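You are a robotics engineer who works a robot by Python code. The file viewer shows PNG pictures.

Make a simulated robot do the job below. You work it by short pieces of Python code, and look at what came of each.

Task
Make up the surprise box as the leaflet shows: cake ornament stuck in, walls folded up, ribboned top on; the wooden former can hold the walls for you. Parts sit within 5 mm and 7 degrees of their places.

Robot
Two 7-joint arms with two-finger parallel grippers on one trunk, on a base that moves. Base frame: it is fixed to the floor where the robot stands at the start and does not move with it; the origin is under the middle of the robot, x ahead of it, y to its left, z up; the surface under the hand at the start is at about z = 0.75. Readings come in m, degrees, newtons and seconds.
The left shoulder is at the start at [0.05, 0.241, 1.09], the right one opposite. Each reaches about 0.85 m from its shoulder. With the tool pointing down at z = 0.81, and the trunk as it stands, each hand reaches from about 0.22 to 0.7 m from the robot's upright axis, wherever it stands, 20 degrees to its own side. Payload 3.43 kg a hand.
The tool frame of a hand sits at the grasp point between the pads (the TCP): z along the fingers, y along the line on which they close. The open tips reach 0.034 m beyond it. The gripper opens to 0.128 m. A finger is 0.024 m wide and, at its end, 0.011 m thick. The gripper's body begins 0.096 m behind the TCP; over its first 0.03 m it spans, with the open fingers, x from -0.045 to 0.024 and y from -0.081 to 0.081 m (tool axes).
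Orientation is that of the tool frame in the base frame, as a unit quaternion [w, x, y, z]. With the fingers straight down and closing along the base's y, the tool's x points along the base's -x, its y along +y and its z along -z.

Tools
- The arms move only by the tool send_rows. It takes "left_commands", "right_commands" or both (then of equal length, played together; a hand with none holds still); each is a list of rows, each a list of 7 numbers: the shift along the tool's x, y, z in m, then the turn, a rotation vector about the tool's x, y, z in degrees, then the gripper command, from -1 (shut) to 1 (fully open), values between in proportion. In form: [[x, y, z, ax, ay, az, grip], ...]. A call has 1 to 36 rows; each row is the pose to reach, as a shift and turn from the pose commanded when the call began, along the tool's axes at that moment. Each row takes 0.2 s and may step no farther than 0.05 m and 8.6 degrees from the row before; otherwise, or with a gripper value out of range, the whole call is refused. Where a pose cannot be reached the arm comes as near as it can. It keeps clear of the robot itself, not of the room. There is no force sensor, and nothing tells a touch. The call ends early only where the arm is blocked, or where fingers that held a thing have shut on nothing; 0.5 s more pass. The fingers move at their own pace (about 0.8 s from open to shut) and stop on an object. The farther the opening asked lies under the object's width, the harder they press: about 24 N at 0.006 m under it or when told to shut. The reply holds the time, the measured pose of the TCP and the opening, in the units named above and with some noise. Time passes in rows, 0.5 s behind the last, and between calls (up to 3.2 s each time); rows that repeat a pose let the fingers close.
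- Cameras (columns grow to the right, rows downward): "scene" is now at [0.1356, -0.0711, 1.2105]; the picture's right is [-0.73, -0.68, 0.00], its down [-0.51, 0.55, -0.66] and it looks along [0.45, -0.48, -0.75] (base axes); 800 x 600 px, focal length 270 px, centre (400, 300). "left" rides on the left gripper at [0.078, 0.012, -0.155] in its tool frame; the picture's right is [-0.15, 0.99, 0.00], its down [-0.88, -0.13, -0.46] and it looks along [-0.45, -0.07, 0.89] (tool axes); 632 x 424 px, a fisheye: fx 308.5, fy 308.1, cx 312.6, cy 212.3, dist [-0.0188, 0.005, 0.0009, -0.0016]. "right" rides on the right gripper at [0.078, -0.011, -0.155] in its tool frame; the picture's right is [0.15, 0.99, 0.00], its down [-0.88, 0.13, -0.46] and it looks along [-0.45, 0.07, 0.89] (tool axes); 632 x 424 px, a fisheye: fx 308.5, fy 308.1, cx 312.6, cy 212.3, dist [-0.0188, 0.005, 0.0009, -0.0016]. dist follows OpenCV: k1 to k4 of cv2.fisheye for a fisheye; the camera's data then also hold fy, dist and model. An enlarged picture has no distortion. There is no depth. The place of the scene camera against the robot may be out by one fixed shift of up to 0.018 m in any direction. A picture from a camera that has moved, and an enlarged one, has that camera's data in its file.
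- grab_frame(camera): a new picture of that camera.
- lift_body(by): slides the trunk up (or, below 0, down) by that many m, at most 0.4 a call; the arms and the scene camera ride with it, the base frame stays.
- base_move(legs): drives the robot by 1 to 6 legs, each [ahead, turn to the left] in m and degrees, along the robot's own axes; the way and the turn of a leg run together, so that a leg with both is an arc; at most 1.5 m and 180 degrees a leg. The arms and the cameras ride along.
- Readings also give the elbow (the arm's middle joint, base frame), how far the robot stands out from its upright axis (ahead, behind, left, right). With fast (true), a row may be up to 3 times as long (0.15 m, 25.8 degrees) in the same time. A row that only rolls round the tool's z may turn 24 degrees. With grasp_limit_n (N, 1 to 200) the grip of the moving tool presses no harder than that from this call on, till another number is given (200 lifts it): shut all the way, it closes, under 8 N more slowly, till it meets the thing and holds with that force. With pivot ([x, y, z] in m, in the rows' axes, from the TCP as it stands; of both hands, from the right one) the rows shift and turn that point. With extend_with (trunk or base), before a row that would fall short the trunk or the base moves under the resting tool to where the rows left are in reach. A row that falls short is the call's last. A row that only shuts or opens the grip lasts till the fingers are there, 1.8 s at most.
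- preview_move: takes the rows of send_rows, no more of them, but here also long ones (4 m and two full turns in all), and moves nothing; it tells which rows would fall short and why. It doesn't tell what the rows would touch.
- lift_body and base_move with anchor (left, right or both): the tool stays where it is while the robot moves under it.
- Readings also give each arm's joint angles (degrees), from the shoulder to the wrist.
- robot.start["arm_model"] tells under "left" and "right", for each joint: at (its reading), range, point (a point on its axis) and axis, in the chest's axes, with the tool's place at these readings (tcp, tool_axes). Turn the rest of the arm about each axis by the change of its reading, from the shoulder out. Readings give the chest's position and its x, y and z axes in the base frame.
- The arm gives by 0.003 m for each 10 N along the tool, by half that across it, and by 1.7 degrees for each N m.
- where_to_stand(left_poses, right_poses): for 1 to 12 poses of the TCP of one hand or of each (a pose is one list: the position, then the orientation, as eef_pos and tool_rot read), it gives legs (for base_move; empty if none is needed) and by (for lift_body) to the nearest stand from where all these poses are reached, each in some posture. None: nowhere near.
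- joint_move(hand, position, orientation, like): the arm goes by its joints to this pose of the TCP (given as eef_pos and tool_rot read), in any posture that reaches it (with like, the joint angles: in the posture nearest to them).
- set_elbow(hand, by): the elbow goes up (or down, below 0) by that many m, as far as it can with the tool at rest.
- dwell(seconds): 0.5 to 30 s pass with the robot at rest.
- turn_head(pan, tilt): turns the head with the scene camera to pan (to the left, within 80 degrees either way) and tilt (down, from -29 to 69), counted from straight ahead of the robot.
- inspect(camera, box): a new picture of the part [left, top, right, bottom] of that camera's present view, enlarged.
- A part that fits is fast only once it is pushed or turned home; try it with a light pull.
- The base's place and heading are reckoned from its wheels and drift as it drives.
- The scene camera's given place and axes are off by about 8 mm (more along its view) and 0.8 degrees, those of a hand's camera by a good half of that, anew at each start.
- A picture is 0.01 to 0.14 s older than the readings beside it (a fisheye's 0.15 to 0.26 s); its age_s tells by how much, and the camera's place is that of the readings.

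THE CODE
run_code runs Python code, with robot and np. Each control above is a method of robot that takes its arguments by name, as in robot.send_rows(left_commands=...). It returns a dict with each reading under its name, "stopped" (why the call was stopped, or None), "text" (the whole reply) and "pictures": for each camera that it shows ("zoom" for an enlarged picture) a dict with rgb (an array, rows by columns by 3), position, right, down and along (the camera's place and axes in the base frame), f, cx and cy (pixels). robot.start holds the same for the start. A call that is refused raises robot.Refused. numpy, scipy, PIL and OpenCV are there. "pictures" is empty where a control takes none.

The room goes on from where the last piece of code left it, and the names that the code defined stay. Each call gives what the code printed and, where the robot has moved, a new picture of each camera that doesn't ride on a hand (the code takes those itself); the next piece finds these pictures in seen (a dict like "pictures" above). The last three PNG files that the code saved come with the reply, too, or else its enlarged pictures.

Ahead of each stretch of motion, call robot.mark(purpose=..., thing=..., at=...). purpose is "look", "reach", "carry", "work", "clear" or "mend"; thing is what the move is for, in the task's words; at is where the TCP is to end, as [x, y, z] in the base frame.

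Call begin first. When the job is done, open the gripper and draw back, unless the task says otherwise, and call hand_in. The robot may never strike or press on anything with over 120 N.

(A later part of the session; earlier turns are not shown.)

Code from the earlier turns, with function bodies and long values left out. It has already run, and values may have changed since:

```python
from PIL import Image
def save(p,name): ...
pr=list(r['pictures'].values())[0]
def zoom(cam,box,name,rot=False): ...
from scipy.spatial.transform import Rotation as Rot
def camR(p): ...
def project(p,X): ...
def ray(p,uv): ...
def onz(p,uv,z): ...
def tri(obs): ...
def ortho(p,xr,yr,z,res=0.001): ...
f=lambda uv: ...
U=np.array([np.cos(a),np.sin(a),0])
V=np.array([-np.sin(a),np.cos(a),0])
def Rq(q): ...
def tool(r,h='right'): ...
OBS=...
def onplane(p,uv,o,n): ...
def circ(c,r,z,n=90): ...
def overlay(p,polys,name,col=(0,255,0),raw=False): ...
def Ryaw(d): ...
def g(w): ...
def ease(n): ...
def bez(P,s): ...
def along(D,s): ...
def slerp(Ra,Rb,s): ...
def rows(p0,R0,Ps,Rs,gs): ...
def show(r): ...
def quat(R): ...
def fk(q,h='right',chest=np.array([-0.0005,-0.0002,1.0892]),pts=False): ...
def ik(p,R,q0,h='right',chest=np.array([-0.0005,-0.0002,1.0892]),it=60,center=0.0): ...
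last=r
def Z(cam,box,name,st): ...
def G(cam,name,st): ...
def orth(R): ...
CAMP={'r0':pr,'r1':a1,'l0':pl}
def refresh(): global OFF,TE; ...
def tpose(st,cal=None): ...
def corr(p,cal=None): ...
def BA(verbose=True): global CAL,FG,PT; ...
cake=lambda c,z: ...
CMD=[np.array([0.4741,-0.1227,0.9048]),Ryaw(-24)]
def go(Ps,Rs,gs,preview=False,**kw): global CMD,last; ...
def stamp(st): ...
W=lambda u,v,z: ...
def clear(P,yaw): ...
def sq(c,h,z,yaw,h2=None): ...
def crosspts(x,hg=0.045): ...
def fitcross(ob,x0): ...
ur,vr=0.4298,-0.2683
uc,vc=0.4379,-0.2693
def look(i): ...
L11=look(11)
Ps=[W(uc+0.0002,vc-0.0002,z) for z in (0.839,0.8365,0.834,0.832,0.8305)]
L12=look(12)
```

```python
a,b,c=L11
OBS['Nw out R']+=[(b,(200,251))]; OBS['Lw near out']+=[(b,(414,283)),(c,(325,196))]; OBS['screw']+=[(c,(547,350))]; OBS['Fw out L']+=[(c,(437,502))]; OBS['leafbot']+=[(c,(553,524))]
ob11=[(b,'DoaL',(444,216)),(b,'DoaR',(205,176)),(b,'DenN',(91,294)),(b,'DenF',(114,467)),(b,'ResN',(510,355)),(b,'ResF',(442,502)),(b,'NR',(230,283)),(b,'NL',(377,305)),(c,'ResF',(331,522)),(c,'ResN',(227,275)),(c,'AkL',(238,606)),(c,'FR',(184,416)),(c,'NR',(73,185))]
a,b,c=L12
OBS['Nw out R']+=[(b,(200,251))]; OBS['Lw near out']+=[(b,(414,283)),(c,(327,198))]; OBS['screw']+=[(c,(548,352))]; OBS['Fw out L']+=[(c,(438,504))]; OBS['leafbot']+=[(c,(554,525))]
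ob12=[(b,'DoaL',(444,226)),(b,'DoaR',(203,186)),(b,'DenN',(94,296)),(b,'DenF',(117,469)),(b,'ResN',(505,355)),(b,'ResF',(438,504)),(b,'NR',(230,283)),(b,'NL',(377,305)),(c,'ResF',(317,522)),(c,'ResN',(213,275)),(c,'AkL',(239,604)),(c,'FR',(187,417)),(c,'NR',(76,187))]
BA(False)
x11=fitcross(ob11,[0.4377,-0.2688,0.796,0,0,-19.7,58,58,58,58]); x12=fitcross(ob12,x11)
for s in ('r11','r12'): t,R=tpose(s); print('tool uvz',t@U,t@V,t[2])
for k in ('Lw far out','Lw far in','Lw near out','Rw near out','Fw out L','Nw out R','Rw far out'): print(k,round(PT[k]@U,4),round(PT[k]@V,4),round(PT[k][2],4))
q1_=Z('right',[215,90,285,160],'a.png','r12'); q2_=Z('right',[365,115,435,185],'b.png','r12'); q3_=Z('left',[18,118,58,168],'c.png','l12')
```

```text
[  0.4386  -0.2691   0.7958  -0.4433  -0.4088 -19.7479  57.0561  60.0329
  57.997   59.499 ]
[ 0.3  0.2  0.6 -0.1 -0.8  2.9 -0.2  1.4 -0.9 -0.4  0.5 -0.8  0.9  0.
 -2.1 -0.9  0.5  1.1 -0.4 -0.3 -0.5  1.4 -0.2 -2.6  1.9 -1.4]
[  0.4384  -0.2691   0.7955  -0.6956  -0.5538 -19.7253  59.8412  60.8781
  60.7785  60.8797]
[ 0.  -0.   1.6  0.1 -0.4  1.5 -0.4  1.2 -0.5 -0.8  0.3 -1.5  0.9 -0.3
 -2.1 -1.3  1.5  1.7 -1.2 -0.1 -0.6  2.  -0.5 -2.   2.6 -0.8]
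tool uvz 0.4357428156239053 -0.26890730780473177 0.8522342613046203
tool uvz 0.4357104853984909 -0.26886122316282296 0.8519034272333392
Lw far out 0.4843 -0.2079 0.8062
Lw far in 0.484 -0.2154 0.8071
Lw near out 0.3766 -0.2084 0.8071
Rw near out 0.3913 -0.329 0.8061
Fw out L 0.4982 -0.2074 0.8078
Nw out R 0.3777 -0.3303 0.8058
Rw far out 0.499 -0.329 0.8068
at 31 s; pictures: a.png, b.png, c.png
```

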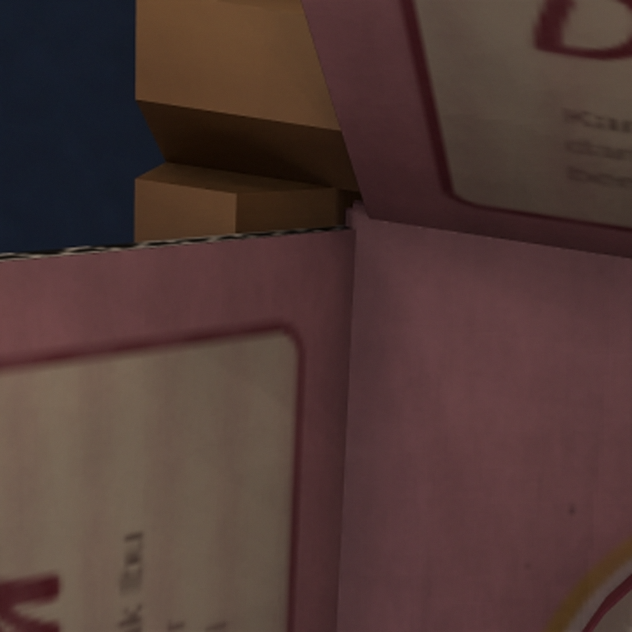

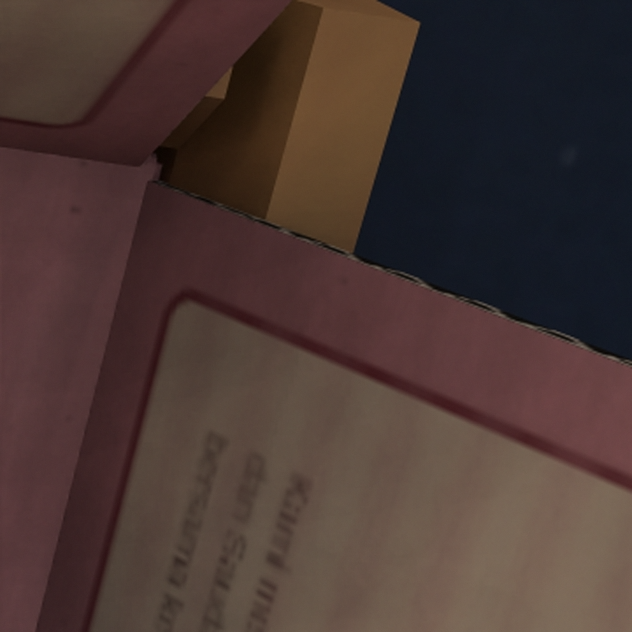

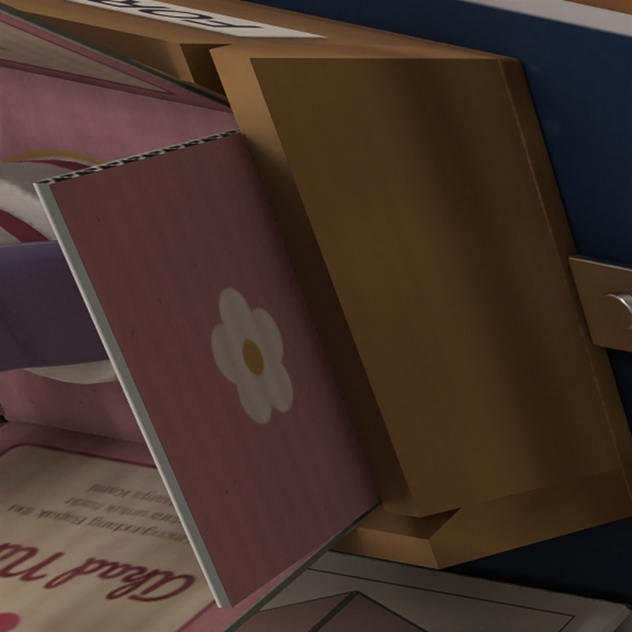

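```python
tg=W(0.4368,-0.2690,0.8635)
robot.mark(purpose='work',thing='cake ornament, light pull to check that it sticks',at=tg.tolist())
Ps=[W(u_,v_,z) for u_,v_,z in ((0.438,-0.2694,0.835),(0.4378,-0.2693,0.842),(0.4374,-0.2692,0.849),(0.437,-0.2691,0.854),(0.4368,-0.269,0.858),(0.4368,-0.269,0.861),(0.4368,-0.269,0.8635))]
r=go(Ps,Ryaw(-20.1),-1)
L13=look(13)
```

```text
rows 7 max step 0.007 0.0
every row is in reach
t 32.3 stopped None
right [ 0.3185 -0.4032  0.8648] rot [  0.02  -0.11 -20.15] w 0.0323 [93.3, 92.3, -90.9, 125.8, -88.8, 91.9, -126.4] [0.0581, -0.5533, 1.0898]
left [0.4285 0.1105 1.0302] rot [-0.11 -0.11  0.  ] w 0.1281 [111.5, 29.5, -85.5, 96.0, 110.7, -102.6, 69.6] [0.3102, 0.3783, 1.1936]
chest [0.0011, -0.0002, 1.0892] [-0.004, 0.0007, 0.0]
cmd [ 0.3185 -0.4022  0.8635] err [ 0.     -0.001   0.0013]
r13 [ 0.3183 -0.4028  0.8649] [  0.06  -0.09 -20.12]
l13 [0.4286 0.1103 1.0308] [ 0.03  0.03 -0.02]
tool uvz 0.4368 -0.2697 0.8649 force about 5
at 32 s; pictures: scene, a.png, b.png, c.png
```

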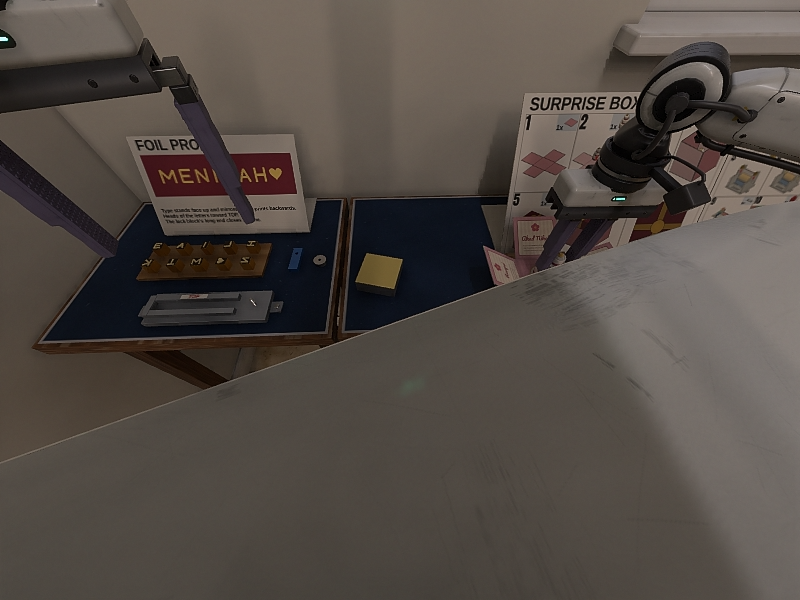

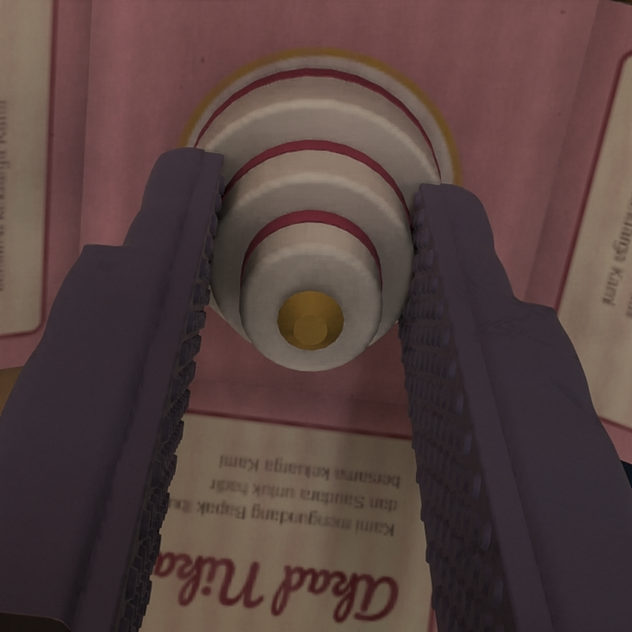

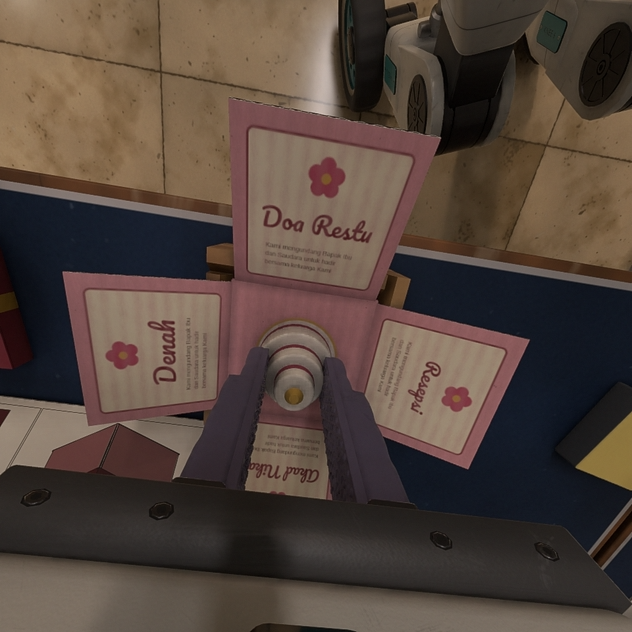

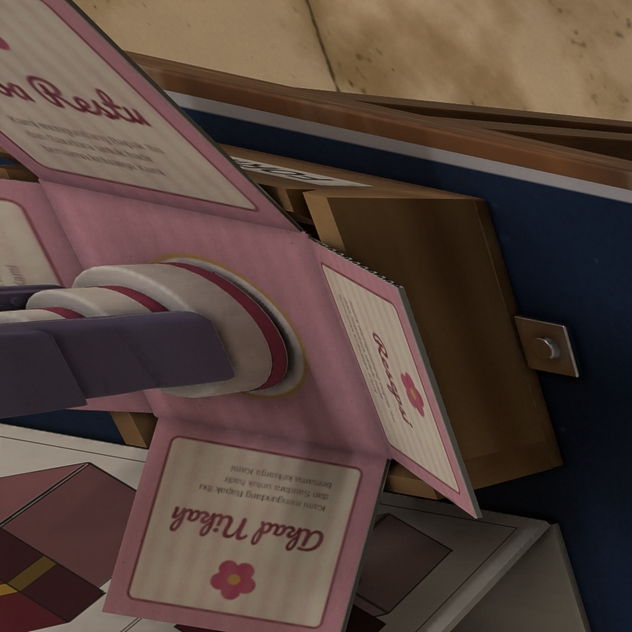

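```python
a,b,c=L13
OBS['Nw out R']+=[(b,(206,247))]; OBS['Lw near out']+=[(b,(410,278)),(c,(325,194))]; OBS['screw']+=[(c,(545,348))]; OBS['Fw out L']+=[(c,(436,500))]; OBS['leafbot']+=[(c,(551,521))]
BA(False)
def crosspts(x,hg=0.045,h=0.001):
    c=W(x[0],x[1],x[2]); R=Rot.from_euler('z',x[5],degrees=True).as_matrix()@Rot.from_euler('xy',x[3:5],degrees=True).as_matrix()
    L=0.1302-hg; w=0.0437; out={}
    for nm,(n1,n2),d,a_ in (('Doa',('L','R'),(-1,0),x[6]),('Ak',('L','R'),(1,0),x[7]),('Res',('F','N'),(0,1),x[8]),('Den',('F','N'),(0,-1),x[9])):
        d=np.array([d[0],d[1],0.]); t=np.array([0,1,0.]) if d[0] else np.array([1,0,0.]); a_=np.radians(a_)
        tip=d*(hg+L*np.cos(a_)-h*np.sin(a_))+[0,0,L*np.sin(a_)-h+h*np.cos(a_)]
        out[nm+n1]=c+R@(tip+w*t); out[nm+n2]=c+R@(tip-w*t)
    for nm,(i,j) in (('NL',(-1,1)),('NR',(-1,-1)),('FL',(1,1)),('FR',(1,-1))): out[nm]=c+R@np.array([i*0.0446,j*0.0446,0])
    return out
ob13=[(b,'DoaL',(439,138)),(b,'DoaR',(229,99)),(b,'DenN',(62,271)),(b,'DenF',(88,425)),(b,'ResN',(530,339)),(b,'ResF',(469,469)),(b,'NR',(232,281)),(b,'NL',(378,302)),(c,'ResF',(475,516)),(c,'ResN',(399,287)),(c,'AkR',(104,610)),(c,'FL',(388,458)),(c,'NL',(305,233))]
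x13=fitcross(ob13,[0.4377,-0.2688,0.804,0,0,-19.7,28,28,28,28]); x12=fitcross(ob12,x12); x11=fitcross(ob11,x11)
t,R=tpose('r13'); print('tool uvz',t@U,t@V,t[2])
s13=Z('scene',[460,190,620,310],'a.png','s13'); q4=Z('right',[240,105,290,150],'b.png','r13'); q5=Z('right',[355,120,405,165],'c.png','r13')
```

```text
[  0.4383  -0.2684   0.8061  -0.6106  -0.5474 -19.85    27.1076  28.238
  29.1489  29.2349]
[ 0.4  0.5  3.6 -0.2  3.9  0.1  2.1 -0.1 -2.5 -0.5 -1.8 -2.   2.4 -0.4
 -1.5 -0.1  0.7  1.5 -0.7 -1.3 -0.   3.3 -1.3 -0.8 -0.8  0.7]
[  0.4383  -0.2689   0.7962  -0.4778  -0.4105 -19.7005  59.1175  60.4543
  60.0386  60.019 ]
[-0.1 -0.1  1.6  0.2 -0.2  1.4 -0.2  0.2 -0.4 -0.6  0.3 -1.6  1.4  0.2
 -1.8 -0.9  2.   1.7 -1.5 -0.1 -0.5  1.2 -1.  -2.4  1.4 -0.4]
[  0.4385  -0.2689   0.7965  -0.1776  -0.332  -19.7383  56.3561  59.4669
  57.222   58.6199]
[ 0.1  0.1  0.6  0.  -0.5  2.5  0.   0.2 -0.7 -0.3  0.6 -0.9  1.5  0.5
 -1.7 -0.4  0.8  1.  -0.6 -0.3 -0.4  0.9 -0.6 -2.9  1.3 -0.9]
tool uvz 0.43710112251182065 -0.26968348648958634 0.8645338444386317
at 32 s; pictures: a.png, b.png, c.png
```

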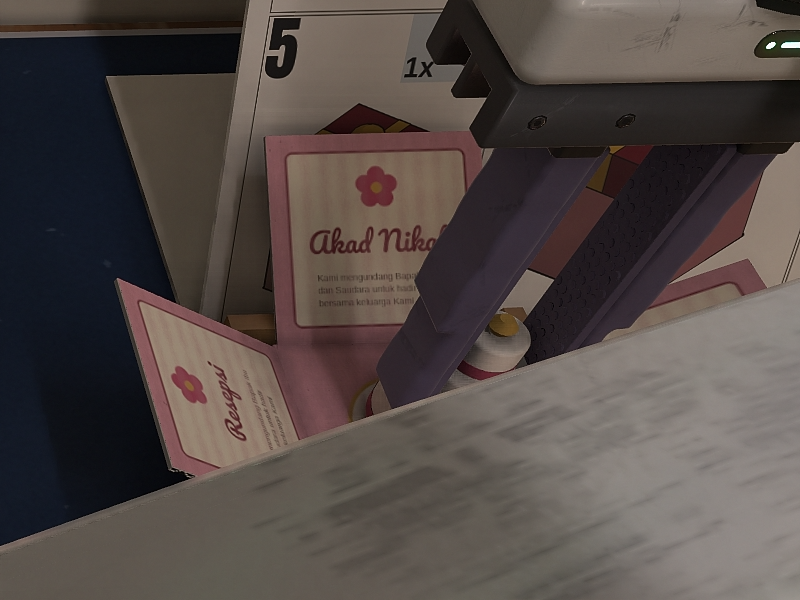

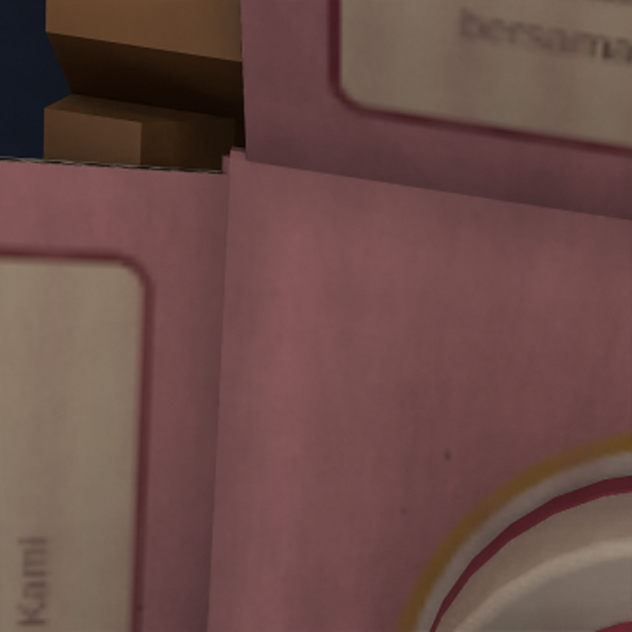

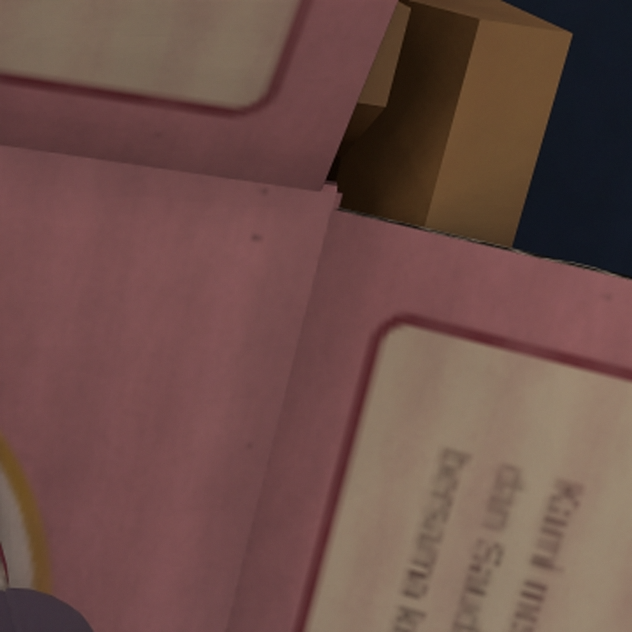

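```python
ur,vr=0.4376,-0.2686
robot.mark(purpose='mend',thing='cake ornament, lifted clear and pressed home again',at=W(ur,vr,0.853).tolist())
zs=(0.869,0.878,0.884,0.882,0.875,0.868,0.863,0.859,0.855,0.851,0.847,0.844,0.843,0.843,0.843,0.843,0.843)
Ps=[W(ur+0.0008*np.clip((0.86-z)/0.015,0,1),vr-0.0004*np.clip((0.86-z)/0.015,0,1),z) for z in zs]
r=go(Ps,Ryaw(-20.1),-1)
L14=look(14)
robot.mark(purpose='work',thing='cake ornament, light pull to check that it sticks',at=W(ur,vr,0.866).tolist())
zs=(0.846,0.851,0.856,0.860,0.863,0.8655)
Ps=[W(ur+0.0008*np.clip((0.86-z)/0.015,0,1),vr-0.0004*np.clip((0.86-z)/0.015,0,1),z) for z in zs]
r=go(Ps,Ryaw(-20.1),-1)
L15=look(15)
Image.fromarray(np.hstack([L14[0]['rgb'][:420,110:520],L15[0]['rgb'][:420,110:520]])).save('a.png')
```

```text
rows 17 max step 0.009 0.0
every row is in reach
t 35.8 stopped None
right [ 0.3186 -0.403   0.8518] rot [ -0.05  -0.36 -20.04] w 0.0323 [90.6, 92.3, -91.1, 125.6, -90.4, 89.4, -126.5] [0.0558, -0.5525, 1.0885]
left [0.4291 0.1113 1.031 ] rot [-0.23 -0.11  0.  ] w 0.1281 [111.5, 29.5, -85.5, 96.1, 110.6, -102.6, 69.6] [0.3091, 0.3763, 1.1972]
chest [-0.0009, 0.0006, 1.0895] [-0.004, 0.0007, 0.0]
cmd [ 0.32   -0.4027  0.843 ] err [-0.0014 -0.0003  0.0088]
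r14 [ 0.3187 -0.4027  0.852 ] [  0.11  -0.31 -20.13]
l14 [0.4286 0.1118 1.0302] [-0.   -0.06 -0.05]
tool uvz 0.4372 -0.2695 0.852 force about 30
rows 6 max step 0.005 0.0
every row is in reach
t 37.3 stopped None
right [ 0.3197 -0.402   0.8661] rot [  0.     0.   -20.28] w 0.0323 [91.6, 92.3, -89.0, 125.9, -88.6, 92.1, -126.2] [0.0569, -0.554, 1.09]
left [0.4283 0.1092 1.0297] rot [-0.11 -0.11  0.  ] w 0.1281 [111.5, 29.5, -85.5, 96.0, 110.6, -102.6, 69.6] [0.3083, 0.3769, 1.1962]
chest [-0.0001, 0.0002, 1.0891] [-0.004, 0.0007, 0.0]
cmd [ 0.3193 -0.4021  0.8655] err [0.0004 0.0001 0.0006]
r15 [ 0.3191 -0.4026  0.8665] [  0.09  -0.14 -20.15]
l15 [0.4283 0.1107 1.0303] [ 0.04 -0.04 -0.05]
tool uvz 0.4376 -0.2692 0.8665 force about 3
at 37 s; pictures: scene, b.png, c.png, a.png
```

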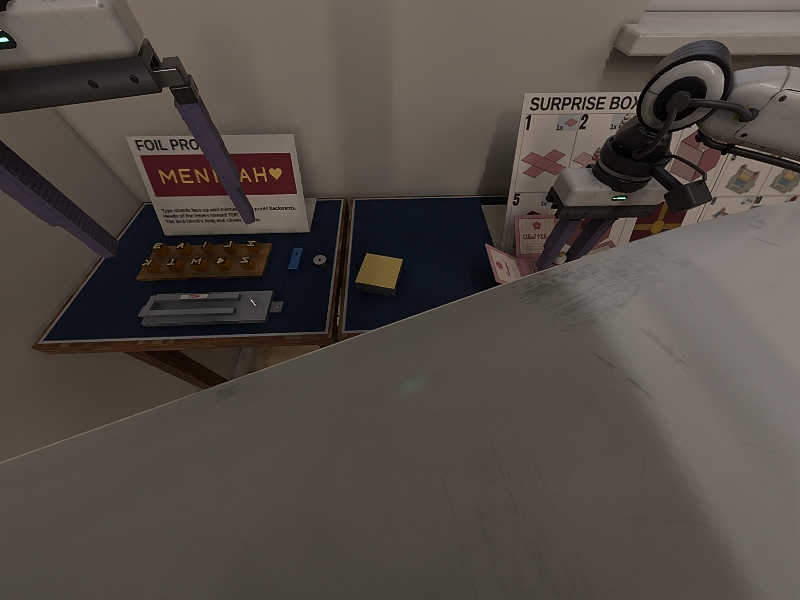

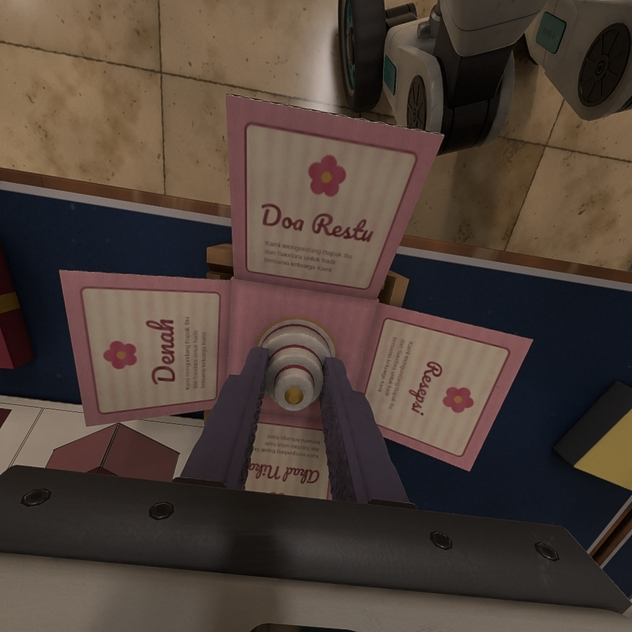

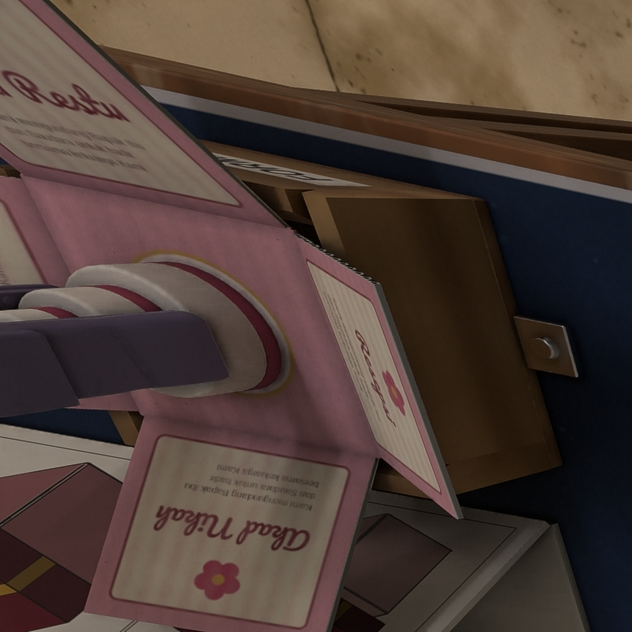

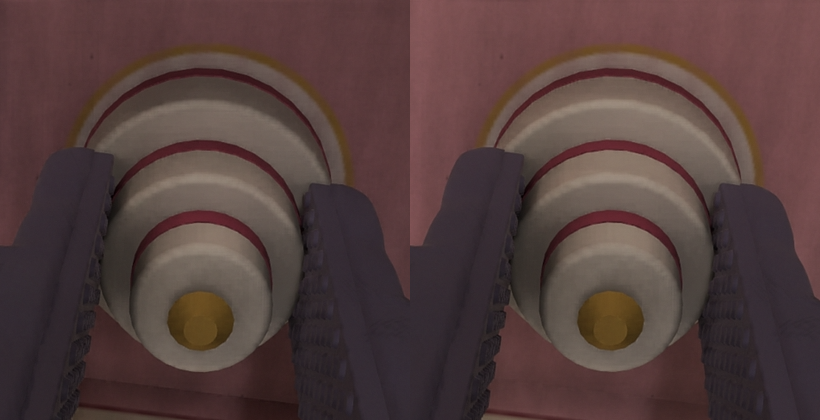

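```python
from scipy.optimize import brentq
ZT=0.8070; E=[(0.0535,ZT),(0.0465,ZT-0.012)]; hh=0.001; mu=0.55
def wall(r,z,tilt,pen=0.0001):
    # hinge at (r,z); returns world angle, horizontal (inward) and vertical force, contact point
    best=None
    for e in E:
        dx,dz=e[0]+pen-r,e[1]-z; d=np.hypot(dx,dz)
        if dz<-0.002: continue
        th=np.arctan2(dz,dx)+np.arcsin(min(1,hh/d)); L=np.sqrt(max(d*d-hh*hh,1e-10))
        if best is None or th>best[0]: best=(th,L,e)
    if best is None: return 0,0,0,E[0]
    th,L,e=best; ha=np.degrees(th)+tilt; rest=max(28,0.55*(ha-10)); tau=max(0,0.28*np.radians(ha-rest)); N=tau/(L+mu*hh)
    return np.degrees(th),N*(np.sin(th)-mu*np.cos(th)),N*(np.cos(th)+mu*np.sin(th)),e
def state(zc,al):
    ca,sa=np.cos(np.radians(al)),np.sin(np.radians(al))
    room=lambda z: 0.0455+max(0,z-(ZT-0.012))*0.583-1e-5
    lo=-(room(zc+0.045*sa)-0.045*ca); hi=room(zc-0.045*sa)-0.045*ca   # y: toward the low side
    ff=lambda y: wall(0.045*ca+y,zc-0.045*sa,al)[1]-wall(0.045*ca-y,zc+0.045*sa,-al)[1]
    ys=np.linspace(lo,hi,400); fv=np.array([ff(y) for y in ys]); i=np.argmax(fv>0) if (fv>0).any() else 399; y=ys[i]
    A=list(wall(0.045*ca+y,zc-0.045*sa,al)); B=list(wall(0.045*ca-y,zc+0.045*sa,-al))
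    if i==399: A[2]+=mu*(B[1]-A[1])
    Fz=A[2]+B[2]; return y,A[0],B[0],A[1],B[1],Fz,(A[2]*A[3][0]-B[2]*B[3][0])/max(Fz,1e-6)-y
for al in (0,4,7,10):
    print('tilt',al)
    for zc in np.r_[np.arange(0.802,0.782,-0.0015),0.778,0.772,0.765]:
        y,a1_,a2_,h1_,h2_,Fz,cop=state(zc,al); print('  zc %.4f y %.1f mm low %.0f high %.0f H %.0f %.0f Fz %.0f cop %.0f mm'%(zc,y*1e3,a1_,a2_,h1_,h2_,Fz,cop*1e3))
a2r=np.radians(-19.65); U2=np.array([np.cos(a2r),np.sin(a2r),0]); V2=np.array([-np.sin(a2r),np.cos(a2r),0]); ZZ=np.array([0,0,1.])
def RL(phi):
    p=np.radians(phi); z=-V2*np.cos(p)-ZZ*np.sin(p); x=-V2*np.sin(p)+ZZ*np.cos(p); return np.array([x,np.cross(z,x),z]).T
l0,L0=TE['l15']
for phi in (10,15,20,25):
    tip=W(0.438,-0.27,0.797); tcp=tip-0.034*RL(phi)[:,2]; pre=tcp-0.10*RL(phi)[:,2]
    s=ease(20); Ps=list(bez([l0,pre-0.08*RL(phi)[:,2]+[0,0,0.03],pre],s))+[(pre+tcp)/2,tcp,tcp+[0,0,0.045]]
    lr=rows(l0,L0,Ps,slerp(L0,RL(phi),s)+[RL(phi)]*3,1.0)
    print(phi,robot.preview_move(left_commands=lr)['text'])
```

```text
tilt 0
  zc 0.8020 y 0.0 mm low 36 high 36 H 1 1 Fz 8 cop 0 mm
  zc 0.8005 y 0.0 mm low 42 high 42 H 2 2 Fz 14 cop 0 mm
  zc 0.7990 y 0.0 mm low 48 high 48 H 3 3 Fz 17 cop 0 mm
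  zc 0.7975 y 0.0 mm low 52 high 52 H 4 4 Fz 19 cop 0 mm
  zc 0.7960 y 0.0 mm low 56 high 56 H 5 5 Fz 19 cop 0 mm
  zc 0.7945 y 0.0 mm low 59 high 59 H 6 6 Fz 19 cop 0 mm
  zc 0.7930 y 0.0 mm low 74 high 74 H 53 53 Fz 105 cop 0 mm
  zc 0.7915 y 0.0 mm low 81 high 80 H 43 43 Fz 68 cop -0 mm
  zc 0.7900 y 0.0 mm low 83 high 83 H 34 34 Fz 49 cop -0 mm
  zc 0.7885 y 0.0 mm low 85 high 85 H 28 28 Fz 38 cop -0 mm
  zc 0.7870 y 0.0 mm low 86 high 86 H 24 24 Fz 31 cop -0 mm
  zc 0.7855 y 0.0 mm low 86 high 86 H 21 21 Fz 26 cop -0 mm
  zc 0.7840 y 0.0 mm low 87 high 87 H 18 18 Fz 23 cop -0 mm
  zc 0.7825 y 0.0 mm low 87 high 87 H 16 16 Fz 20 cop -0 mm
  zc 0.7780 y 0.0 mm low 88 high 88 H 12 12 Fz 15 cop -0 mm
  zc 0.7720 y 0.0 mm low 89 high 89 H 9 9 Fz 11 cop -0 mm
  zc 0.7650 y 0.0 mm low 89 high 89 H 7 7 Fz 8 cop -0 mm
tilt 4
  zc 0.8020 y -4.4 mm low 36 high 36 H 0 0 Fz 8 cop 5 mm
  zc 0.8005 y -3.3 mm low 43 high 41 H 2 1 Fz 13 cop 0 mm
  zc 0.7990 y -2.6 mm low 48 high 46 H 3 3 Fz 17 cop -1 mm
  zc 0.7975 y -2.1 mm low 53 high 50 H 4 4 Fz 18 cop -1 mm
  zc 0.7960 y -1.7 mm low 57 high 54 H 5 5 Fz 19 cop -1 mm
  zc 0.7945 y -1.6 mm low 60 high 58 H 18 6 Fz 41 cop 23 mm
  zc 0.7930 y -1.3 mm low 70 high 60 H 22 6 Fz 35 cop 20 mm
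  zc 0.7915 y -0.3 mm low 81 high 60 H 26 5 Fz 29 cop 17 mm
  zc 0.7900 y 0.5 mm low 88 high 61 H 26 26 Fz 57 cop -22 mm
  zc 0.7885 y 0.6 mm low 89 high 70 H 23 28 Fz 49 cop -17 mm
  zc 0.7870 y 0.6 mm low 89 high 75 H 20 26 Fz 39 cop -13 mm
  zc 0.7855 y 0.6 mm low 90 high 79 H 18 23 Fz 32 cop -10 mm
  zc 0.7840 y 0.6 mm low 90 high 81 H 16 20 Fz 27 cop -8 mm
  zc 0.7825 y 0.6 mm low 90 high 82 H 14 18 Fz 23 cop -7 mm
  zc 0.7780 y 0.6 mm low 90 high 85 H 11 13 Fz 16 cop -5 mm
  zc 0.7720 y 0.6 mm low 90 high 86 H 9 10 Fz 12 cop -4 mm
  zc 0.7650 y 0.6 mm low 90 high 87 H 7 7 Fz 9 cop -3 mm
tilt 7
  zc 0.8020 y -7.9 mm low 35 high 35 H 0 0 Fz 4 cop 61 mm
  zc 0.8005 y -6.1 mm low 42 high 39 H 1 1 Fz 12 cop 2 mm
  zc 0.7990 y -4.8 mm low 47 high 44 H 2 2 Fz 16 cop -1 mm
  zc 0.7975 y -3.9 mm low 52 high 48 H 3 3 Fz 18 cop -2 mm
  zc 0.7960 y -3.2 mm low 56 high 51 H 4 4 Fz 18 cop -3 mm
  zc 0.7945 y -2.7 mm low 60 high 55 H 13 5 Fz 31 cop 17 mm
  zc 0.7930 y -2.9 mm low 64 high 60 H 13 7 Fz 29 cop 12 mm
  zc 0.7915 y -2.0 mm low 72 high 60 H 15 6 Fz 26 cop 12 mm
  zc 0.7900 y -1.1 mm low 79 high 60 H 17 5 Fz 22 cop 10 mm
  zc 0.7885 y -0.2 mm low 85 high 60 H 17 4 Fz 19 cop 8 mm
  zc 0.7870 y 0.7 mm low 89 high 60 H 17 4 Fz 16 cop 5 mm
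  zc 0.7855 y 0.8 mm low 90 high 67 H 15 21 Fz 38 cop -19 mm
  zc 0.7840 y 0.8 mm low 90 high 73 H 14 20 Fz 33 cop -15 mm
  zc 0.7825 y 0.8 mm low 90 high 76 H 13 19 Fz 28 cop -12 mm
  zc 0.7780 y 0.8 mm low 90 high 81 H 10 14 Fz 18 cop -8 mm
  zc 0.7720 y 0.8 mm low 90 high 84 H 8 10 Fz 13 cop -6 mm
  zc 0.7650 y 0.8 mm low 90 high 86 H 7 8 Fz 9 cop -4 mm
tilt 10
  zc 0.8020 y -9.8 mm low 36 high 0 H 1 0 Fz 4 cop 63 mm
  zc 0.8005 y -8.9 mm low 41 high -28 H 1 -0 Fz 5 cop 62 mm
  zc 0.7990 y -7.5 mm low 46 high 41 H 2 1 Fz 13 cop 5 mm
  zc 0.7975 y -6.2 mm low 51 high 45 H 3 3 Fz 17 cop -1 mm
  zc 0.7960 y -5.1 mm low 55 high 49 H 4 3 Fz 17 cop -3 mm
  zc 0.7945 y -4.3 mm low 59 high 52 H 4 4 Fz 17 cop -4 mm
  zc 0.7930 y -4.6 mm low 60 high 60 H 9 8 Fz 27 cop 4 mm
  zc 0.7915 y -3.7 mm low 67 high 60 H 10 6 Fz 24 cop 6 mm
  zc 0.7900 y -2.8 mm low 72 high 60 H 11 5 Fz 21 cop 7 mm
  zc 0.7885 y -1.9 mm low 77 high 60 H 12 5 Fz 18 cop 6 mm
  zc 0.7870 y -1.0 mm low 82 high 60 H 12 4 Fz 16 cop 6 mm
  zc 0.7855 y -0.1 mm low 85 high 60 H 13 4 Fz 14 cop 4 mm
  zc 0.7840 y 0.7 mm low 88 high 60 H 12 3 Fz 13 cop 2 mm
  zc 0.7825 y 1.2 mm low 90 high 63 H 12 13 Fz 26 cop -22 mm
  zc 0.7780 y 1.2 mm low 90 high 75 H 10 14 Fz 21 cop -13 mm
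  zc 0.7720 y 1.2 mm low 90 high 81 H 8 10 Fz 14 cop -9 mm
  zc 0.7650 y 1.2 mm low 90 high 84 H 6 8 Fz 10 cop -7 mm
rows 23 max step 0.05 7.67
10 left hand would fall short: row 22, 23 (row 22: the arm would meet the robot's body; short by 0.046 m and 0.0 degrees; the last pose is in reach with the trunk moved by -0.1 m; with extend_with the robot looks for a place from which the rows are in reach)
rows 23 max step 0.05 7.42
15 left hand would fall short: row 22, 23 (row 22: the arm would meet the robot's body; short by 0.04 m and 0.0 degrees; the last pose is in reach with the trunk moved by -0.1 m; with extend_with the robot looks for a place from which the rows are in reach)
rows 23 max step 0.05 7.18
20 left hand would fall short: row 22, 23 (row 22: the arm would meet the robot's body; short by 0.036 m and 0.0 degrees; the last pose is in reach with the trunk moved by -0.15 m; with extend_with the robot looks for a place from which the rows are in reach)
rows 23 max step 0.05 6.95
25 left hand would fall short: row 22, 23 (row 22: the arm would meet the robot's body; short by 0.036 m and 0.0 degrees; no clear posture reaches the last pose from here; it does with the tool turned by [-2.0, -6.0, 14.0] degrees about the base axes; with extend_with the robot looks for a place from which the rows are in reach)
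at 37 s; pictures: scene
```

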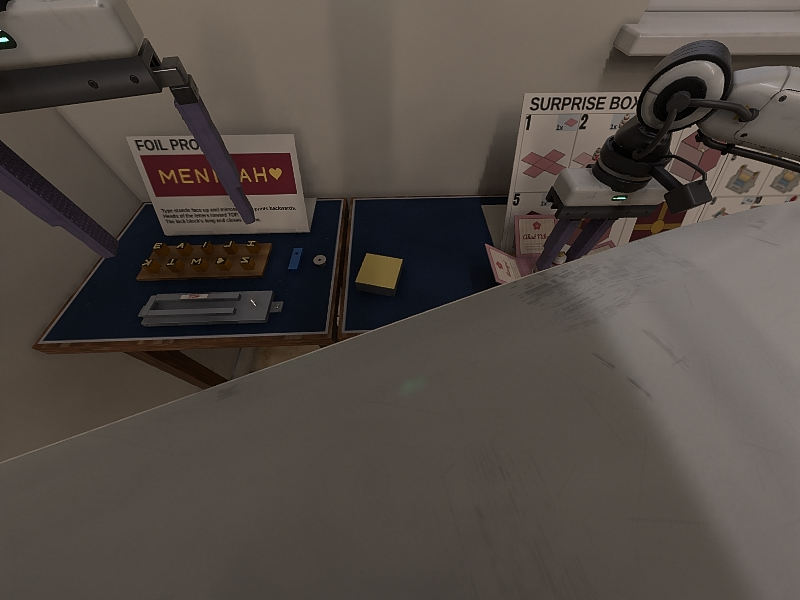

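```python
c=corr(pr)
for uv in [(400,76),(490,103),(378,65),(510,95)]:
    for z in (0.08,0.2): X=onz(c,uv,z); print(uv,z,X,np.hypot(X[0],X[1]).round(3))
phi=12; tip=W(0.438,-0.275,0.80); tcp=tip-0.034*RL(phi)[:,2]
print(robot.where_to_stand(left_poses=[tcp.tolist()+quat(RL(phi)),(tcp+[0,0,0.045]).tolist()+quat(RL(phi))],right_poses=[[0.319,-0.402,0.85]+quat(Ryaw(-20)),[0.233,-0.66,0.79]+quat(Ryaw(-16))])['text'])
u1=Z('scene',[20,300,360,460],'a.png','s15'); save(CAMP['l15'],'b.png'); save(CAMP['r15'],'c.png')
Rb=Rot.from_euler('z',20,degrees=True).as_matrix()
q=np.array(last['left_joint angles']); P0,Q0=fk(q,'left'); pre=Rb@(tcp-0.10*RL(phi)[:,2]); QT=Rb@RL(phi); s=ease(12)
for P,Q in zip(list(bez([P0,pre-0.06*QT[:,2]+[0,0,0.03],pre],s))+[Rb@tcp],slerp(orth(Q0),QT,s)+[QT]):
    q,e=ik(P,Q,q,'left'); J=fk(q,'left',pts=True)[2]; print(q.round(0),round(e,4),'tcp',P.round(3),'elbow',J[3][0].round(3),'wrist',J[5][0].round(3))
```

```text
(400, 76) 0.08 [ 0.18   -0.0317  0.08  ] 0.183
(400, 76) 0.2 [ 0.183  -0.0658  0.2   ] 0.194
(490, 103) 0.08 [0.1817 0.3632 0.08  ] 0.406
(490, 103) 0.2 [0.1845 0.2861 0.2   ] 0.34
(378, 65) 0.08 [ 0.1583 -0.1181  0.08  ] 0.197
(378, 65) 0.2 [ 0.1637 -0.1427  0.2   ] 0.217
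(510, 95) 0.08 [0.1197 0.4529 0.08  ] 0.468
(510, 95) 0.2 [0.1293 0.366  0.2   ] 0.388
legs: [[0.0, -45.0], [0.1061, 0.0], [0.0, 45.0]]
by: -0.1
[ 111.   29.  -85.   95.  111. -102.   71.] 0.0 tcp [0.429 0.105 1.025] elbow [0.311 0.375 1.19 ] wrist [0.433 0.11  1.261]
[109.  29. -85.  93. 113. -99.  74.] 0.0 tcp [0.429 0.091 1.014] elbow [0.316 0.372 1.18 ] wrist [0.447 0.111 1.249]
[105.  28. -85.  91. 116. -95.  78.] 0.0 tcp [0.43  0.071 0.998] elbow [0.322 0.37  1.164] wrist [0.464 0.113 1.227]
[100.  28. -85.  89. 118. -89.  84.] 0.0 tcp [0.431 0.045 0.976] elbow [0.328 0.369 1.141] wrist [0.482 0.117 1.195]
[ 94.  28. -85.  88. 121. -81.  89.] 0.0 tcp [0.432 0.015 0.953] elbow [0.331 0.371 1.113] wrist [0.495 0.123 1.153]
[ 88.  29. -84.  88. 123. -72.  94.] 0.0 tcp [ 0.434 -0.016  0.927] elbow [0.33  0.373 1.08 ] wrist [0.501 0.127 1.103]
[ 80.  29. -84.  89. 125. -61.  98.] 0.0 tcp [ 0.435 -0.047  0.902] elbow [0.326 0.374 1.044] wrist [0.497 0.127 1.049]
[ 73.  29. -83.  89. 127. -50. 101.] 0.0 tcp [ 0.436 -0.077  0.879] elbow [0.319 0.372 1.009] wrist [0.486 0.122 0.995]
[ 66.  27. -82.  89. 129. -41. 102.] 0.0 tcp [ 0.436 -0.103  0.858] elbow [0.31  0.366 0.975] wrist [0.47  0.113 0.947]
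[ 60.  26. -81.  89. 130. -33. 102.] 0.0 tcp [ 0.437 -0.125  0.842] elbow [0.3   0.357 0.946] wrist [0.453 0.101 0.91 ]
[ 55.  24. -80.  88. 131. -28. 101.] 0.0 tcp [ 0.437 -0.139  0.832] elbow [0.291 0.348 0.926] wrist [0.441 0.091 0.886]
[ 53.  23. -79.  88. 132. -27. 101.] 0.0 tcp [ 0.437 -0.144  0.828] elbow [0.287 0.345 0.918] wrist [0.436 0.087 0.877]
[ 53.   6. -81.  72. 130. -24. 100.] 0.0 tcp [ 0.438 -0.242  0.807] elbow [0.299 0.252 0.905] wrist [ 0.436 -0.011  0.856]
at 37 s; pictures: scene, a.png, b.png, c.png
```

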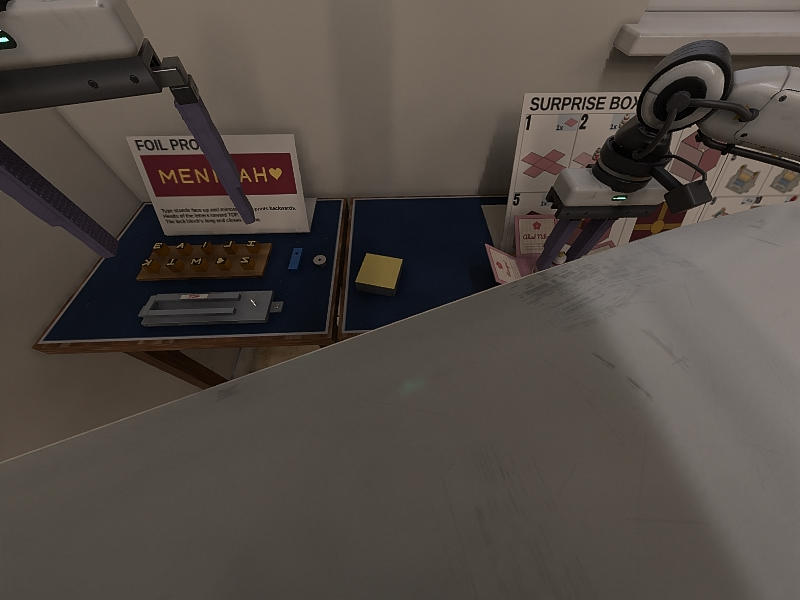

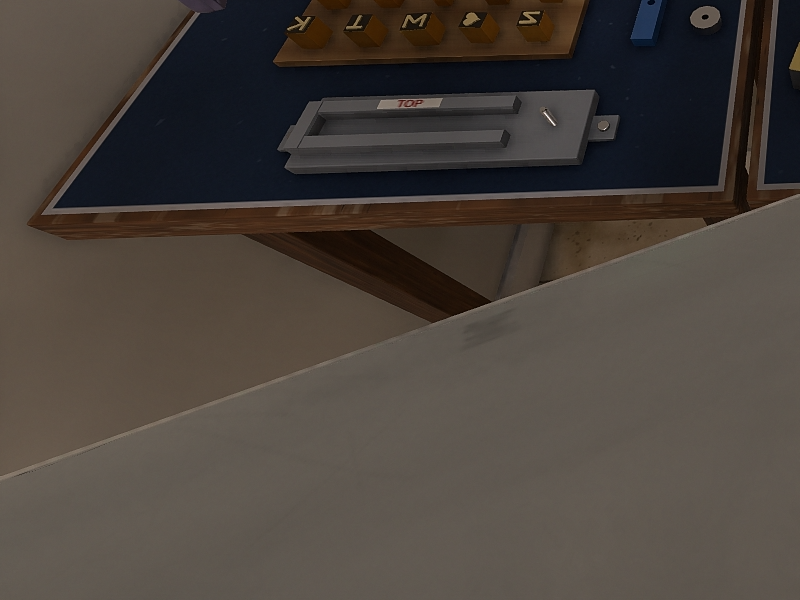

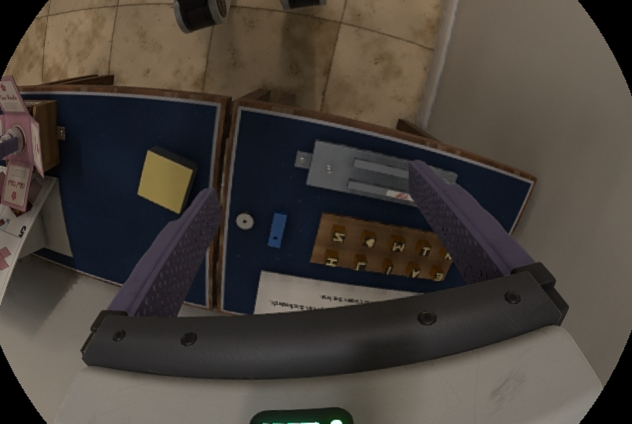

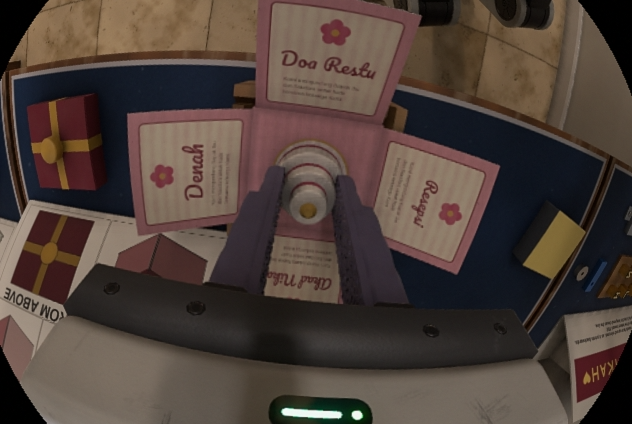

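```python
lid15=Z('right',[20,85,115,200],'a.png','r15')
tg=W(ur,vr,0.876)
robot.mark(purpose='reach',thing='box walls, base turned so that the left hand reaches them',at=tg.tolist())
r=go([W(ur,vr,z) for z in (0.869,0.874,0.876)],Ryaw(-20.1),-1)
r=robot.base_move(legs=[[0.0,-20.0]],anchor='right'); last=r; print(r['text'])
stamp('r16'); b16=Z('right',[120,10,520,330],'b.png','r16'); save(stamp('l16'),'c.png')
```

```text
rows 3 max step 0.005 0.0
every row is in reach
t 38.2 stopped None
right [ 0.3194 -0.4005  0.8756] rot [  0.     0.   -20.28] w 0.0323 [92.5, 92.1, -87.7, 125.8, -87.3, 93.9, -126.1] [0.0572, -0.553, 1.092]
left [0.4283 0.1092 1.0295] rot [-0.11 -0.11  0.  ] w 0.1281 [111.5, 29.5, -85.5, 96.1, 110.6, -102.6, 69.6] [0.3096, 0.3775, 1.1926]
chest [-0.0001, 0.0002, 1.0891] [-0.004, 0.0007, 0.0]
cmd [ 0.3193 -0.4021  0.876 ] err [ 0.0001  0.0016 -0.0004]
t: 41.9
left_eef_pos: [0.4407, -0.0449, 1.0289]
left_tool_rot: [0.0, 0.177, 0.984, 0.002]
left_width: 0.1281
left_joint angles: [111.1, 29.4, -85.1, 95.9, 110.4, -103.0, 69.5]
left_elbow: [0.4243, 0.2456, 1.1939]
right_eef_pos: [0.3187, -0.4028, 0.8749]
right_tool_rot: [-0.002, 0.175, 0.985, 0.0]
right_width: 0.0323
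right_joint angles: [92.8, 56.9, -89.3, 108.2, -87.6, 92.5, -128.7]
right_elbow: [0.0529, -0.5403, 1.0963]
trunk travel left (down, up): [-0.261, 0.14]
robot x, y, heading: [-0.0017, 0.0023, -20.4]
stands out: [0.486, 0.28, 0.437, 0.552]
chest position: [-0.0001, 0.0001, 1.0891]
chest axes: [[0.9382, -0.346, 0.0], [0.346, 0.9382, 0.0001], [0.0, -0.0001, 1.0]]
head pan, tilt: [-21.9, 56.1]
r16 [ 0.3186 -0.4032  0.8749] [  0.02   0.04 -20.26]
l16 [ 0.4406 -0.0455  1.0289] [  0.21   0.19 -20.46]
at 42 s; pictures: scene, a.png, b.png, c.png
```

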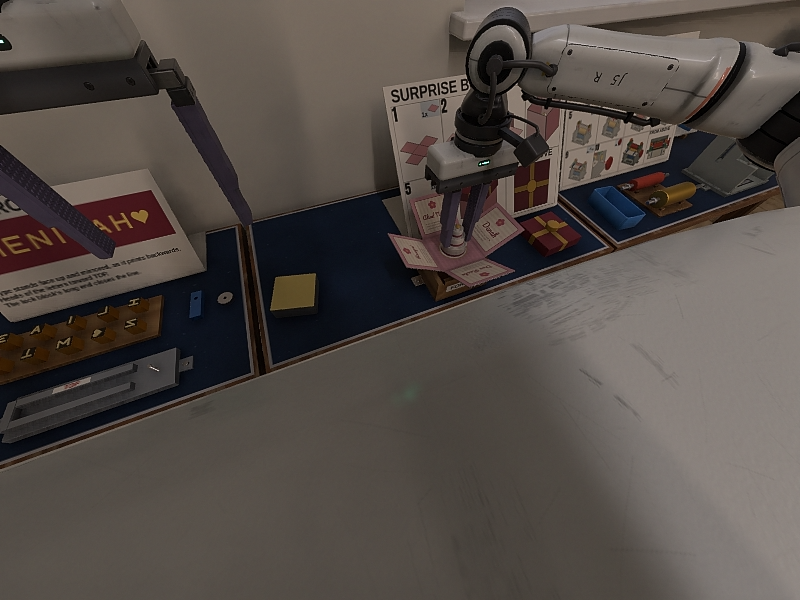

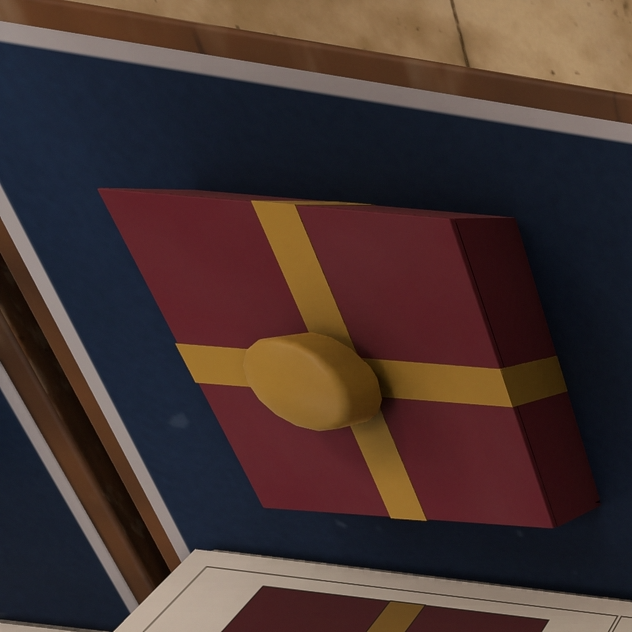

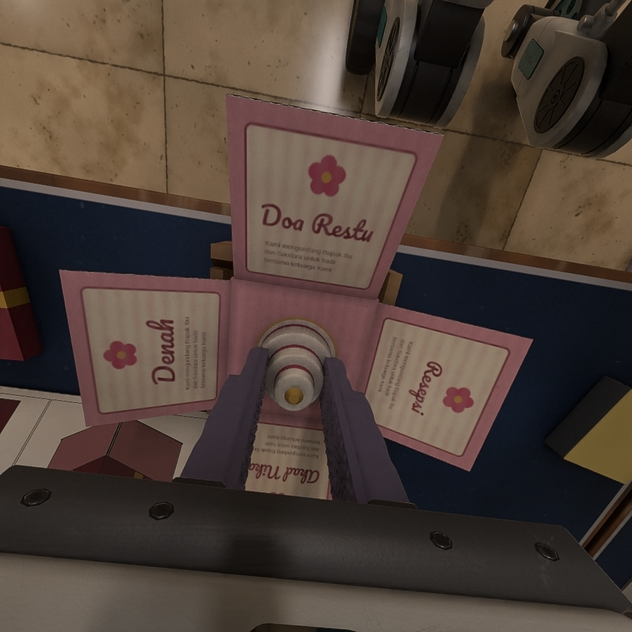

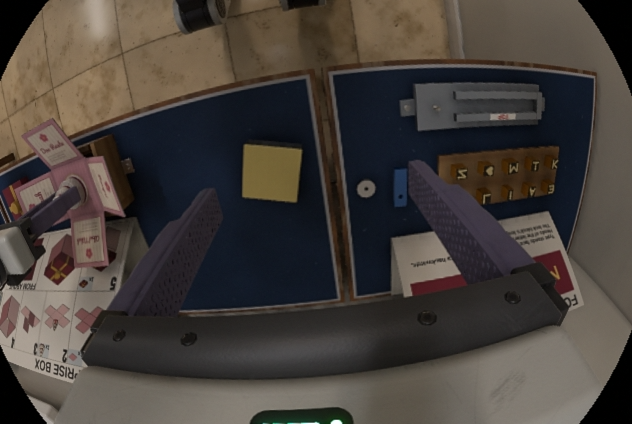

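```python
h16=Z('right',[225,70,425,190],'a.png','r16'); l16a=Z('left',[230,130,315,215],'b.png','l16'); l16b=Z('left',[85,120,165,250],'c.png','l16')
for p,ns in ((h16,['Nw out R','Lw near out']),(l16a,['blk1','blk2','blk3','blk4']),(l16b,['screw','leafbot','Lw near out','Fw out L'])):
    print({n:project(corr(p),PT[n]).round(1).tolist() for n in ns},p['f'])
```

```text
{'Nw out R': [46.9, 182.3], 'Lw near out': [549.3, 257.0]} 861.0
{'blk1': [125.9, 504.9], 'blk2': [129.9, 117.5], 'blk3': [554.6, 160.5], 'blk4': [518.6, 541.8]} 2176.3
{'screw': [375.7, 257.2], 'leafbot': [425.1, 477.2], 'Lw near out': [146.1, 126.3], 'Fw out L': [331.2, 467.8]} 1160.4
at 42 s; pictures: a.png, b.png, c.png
```

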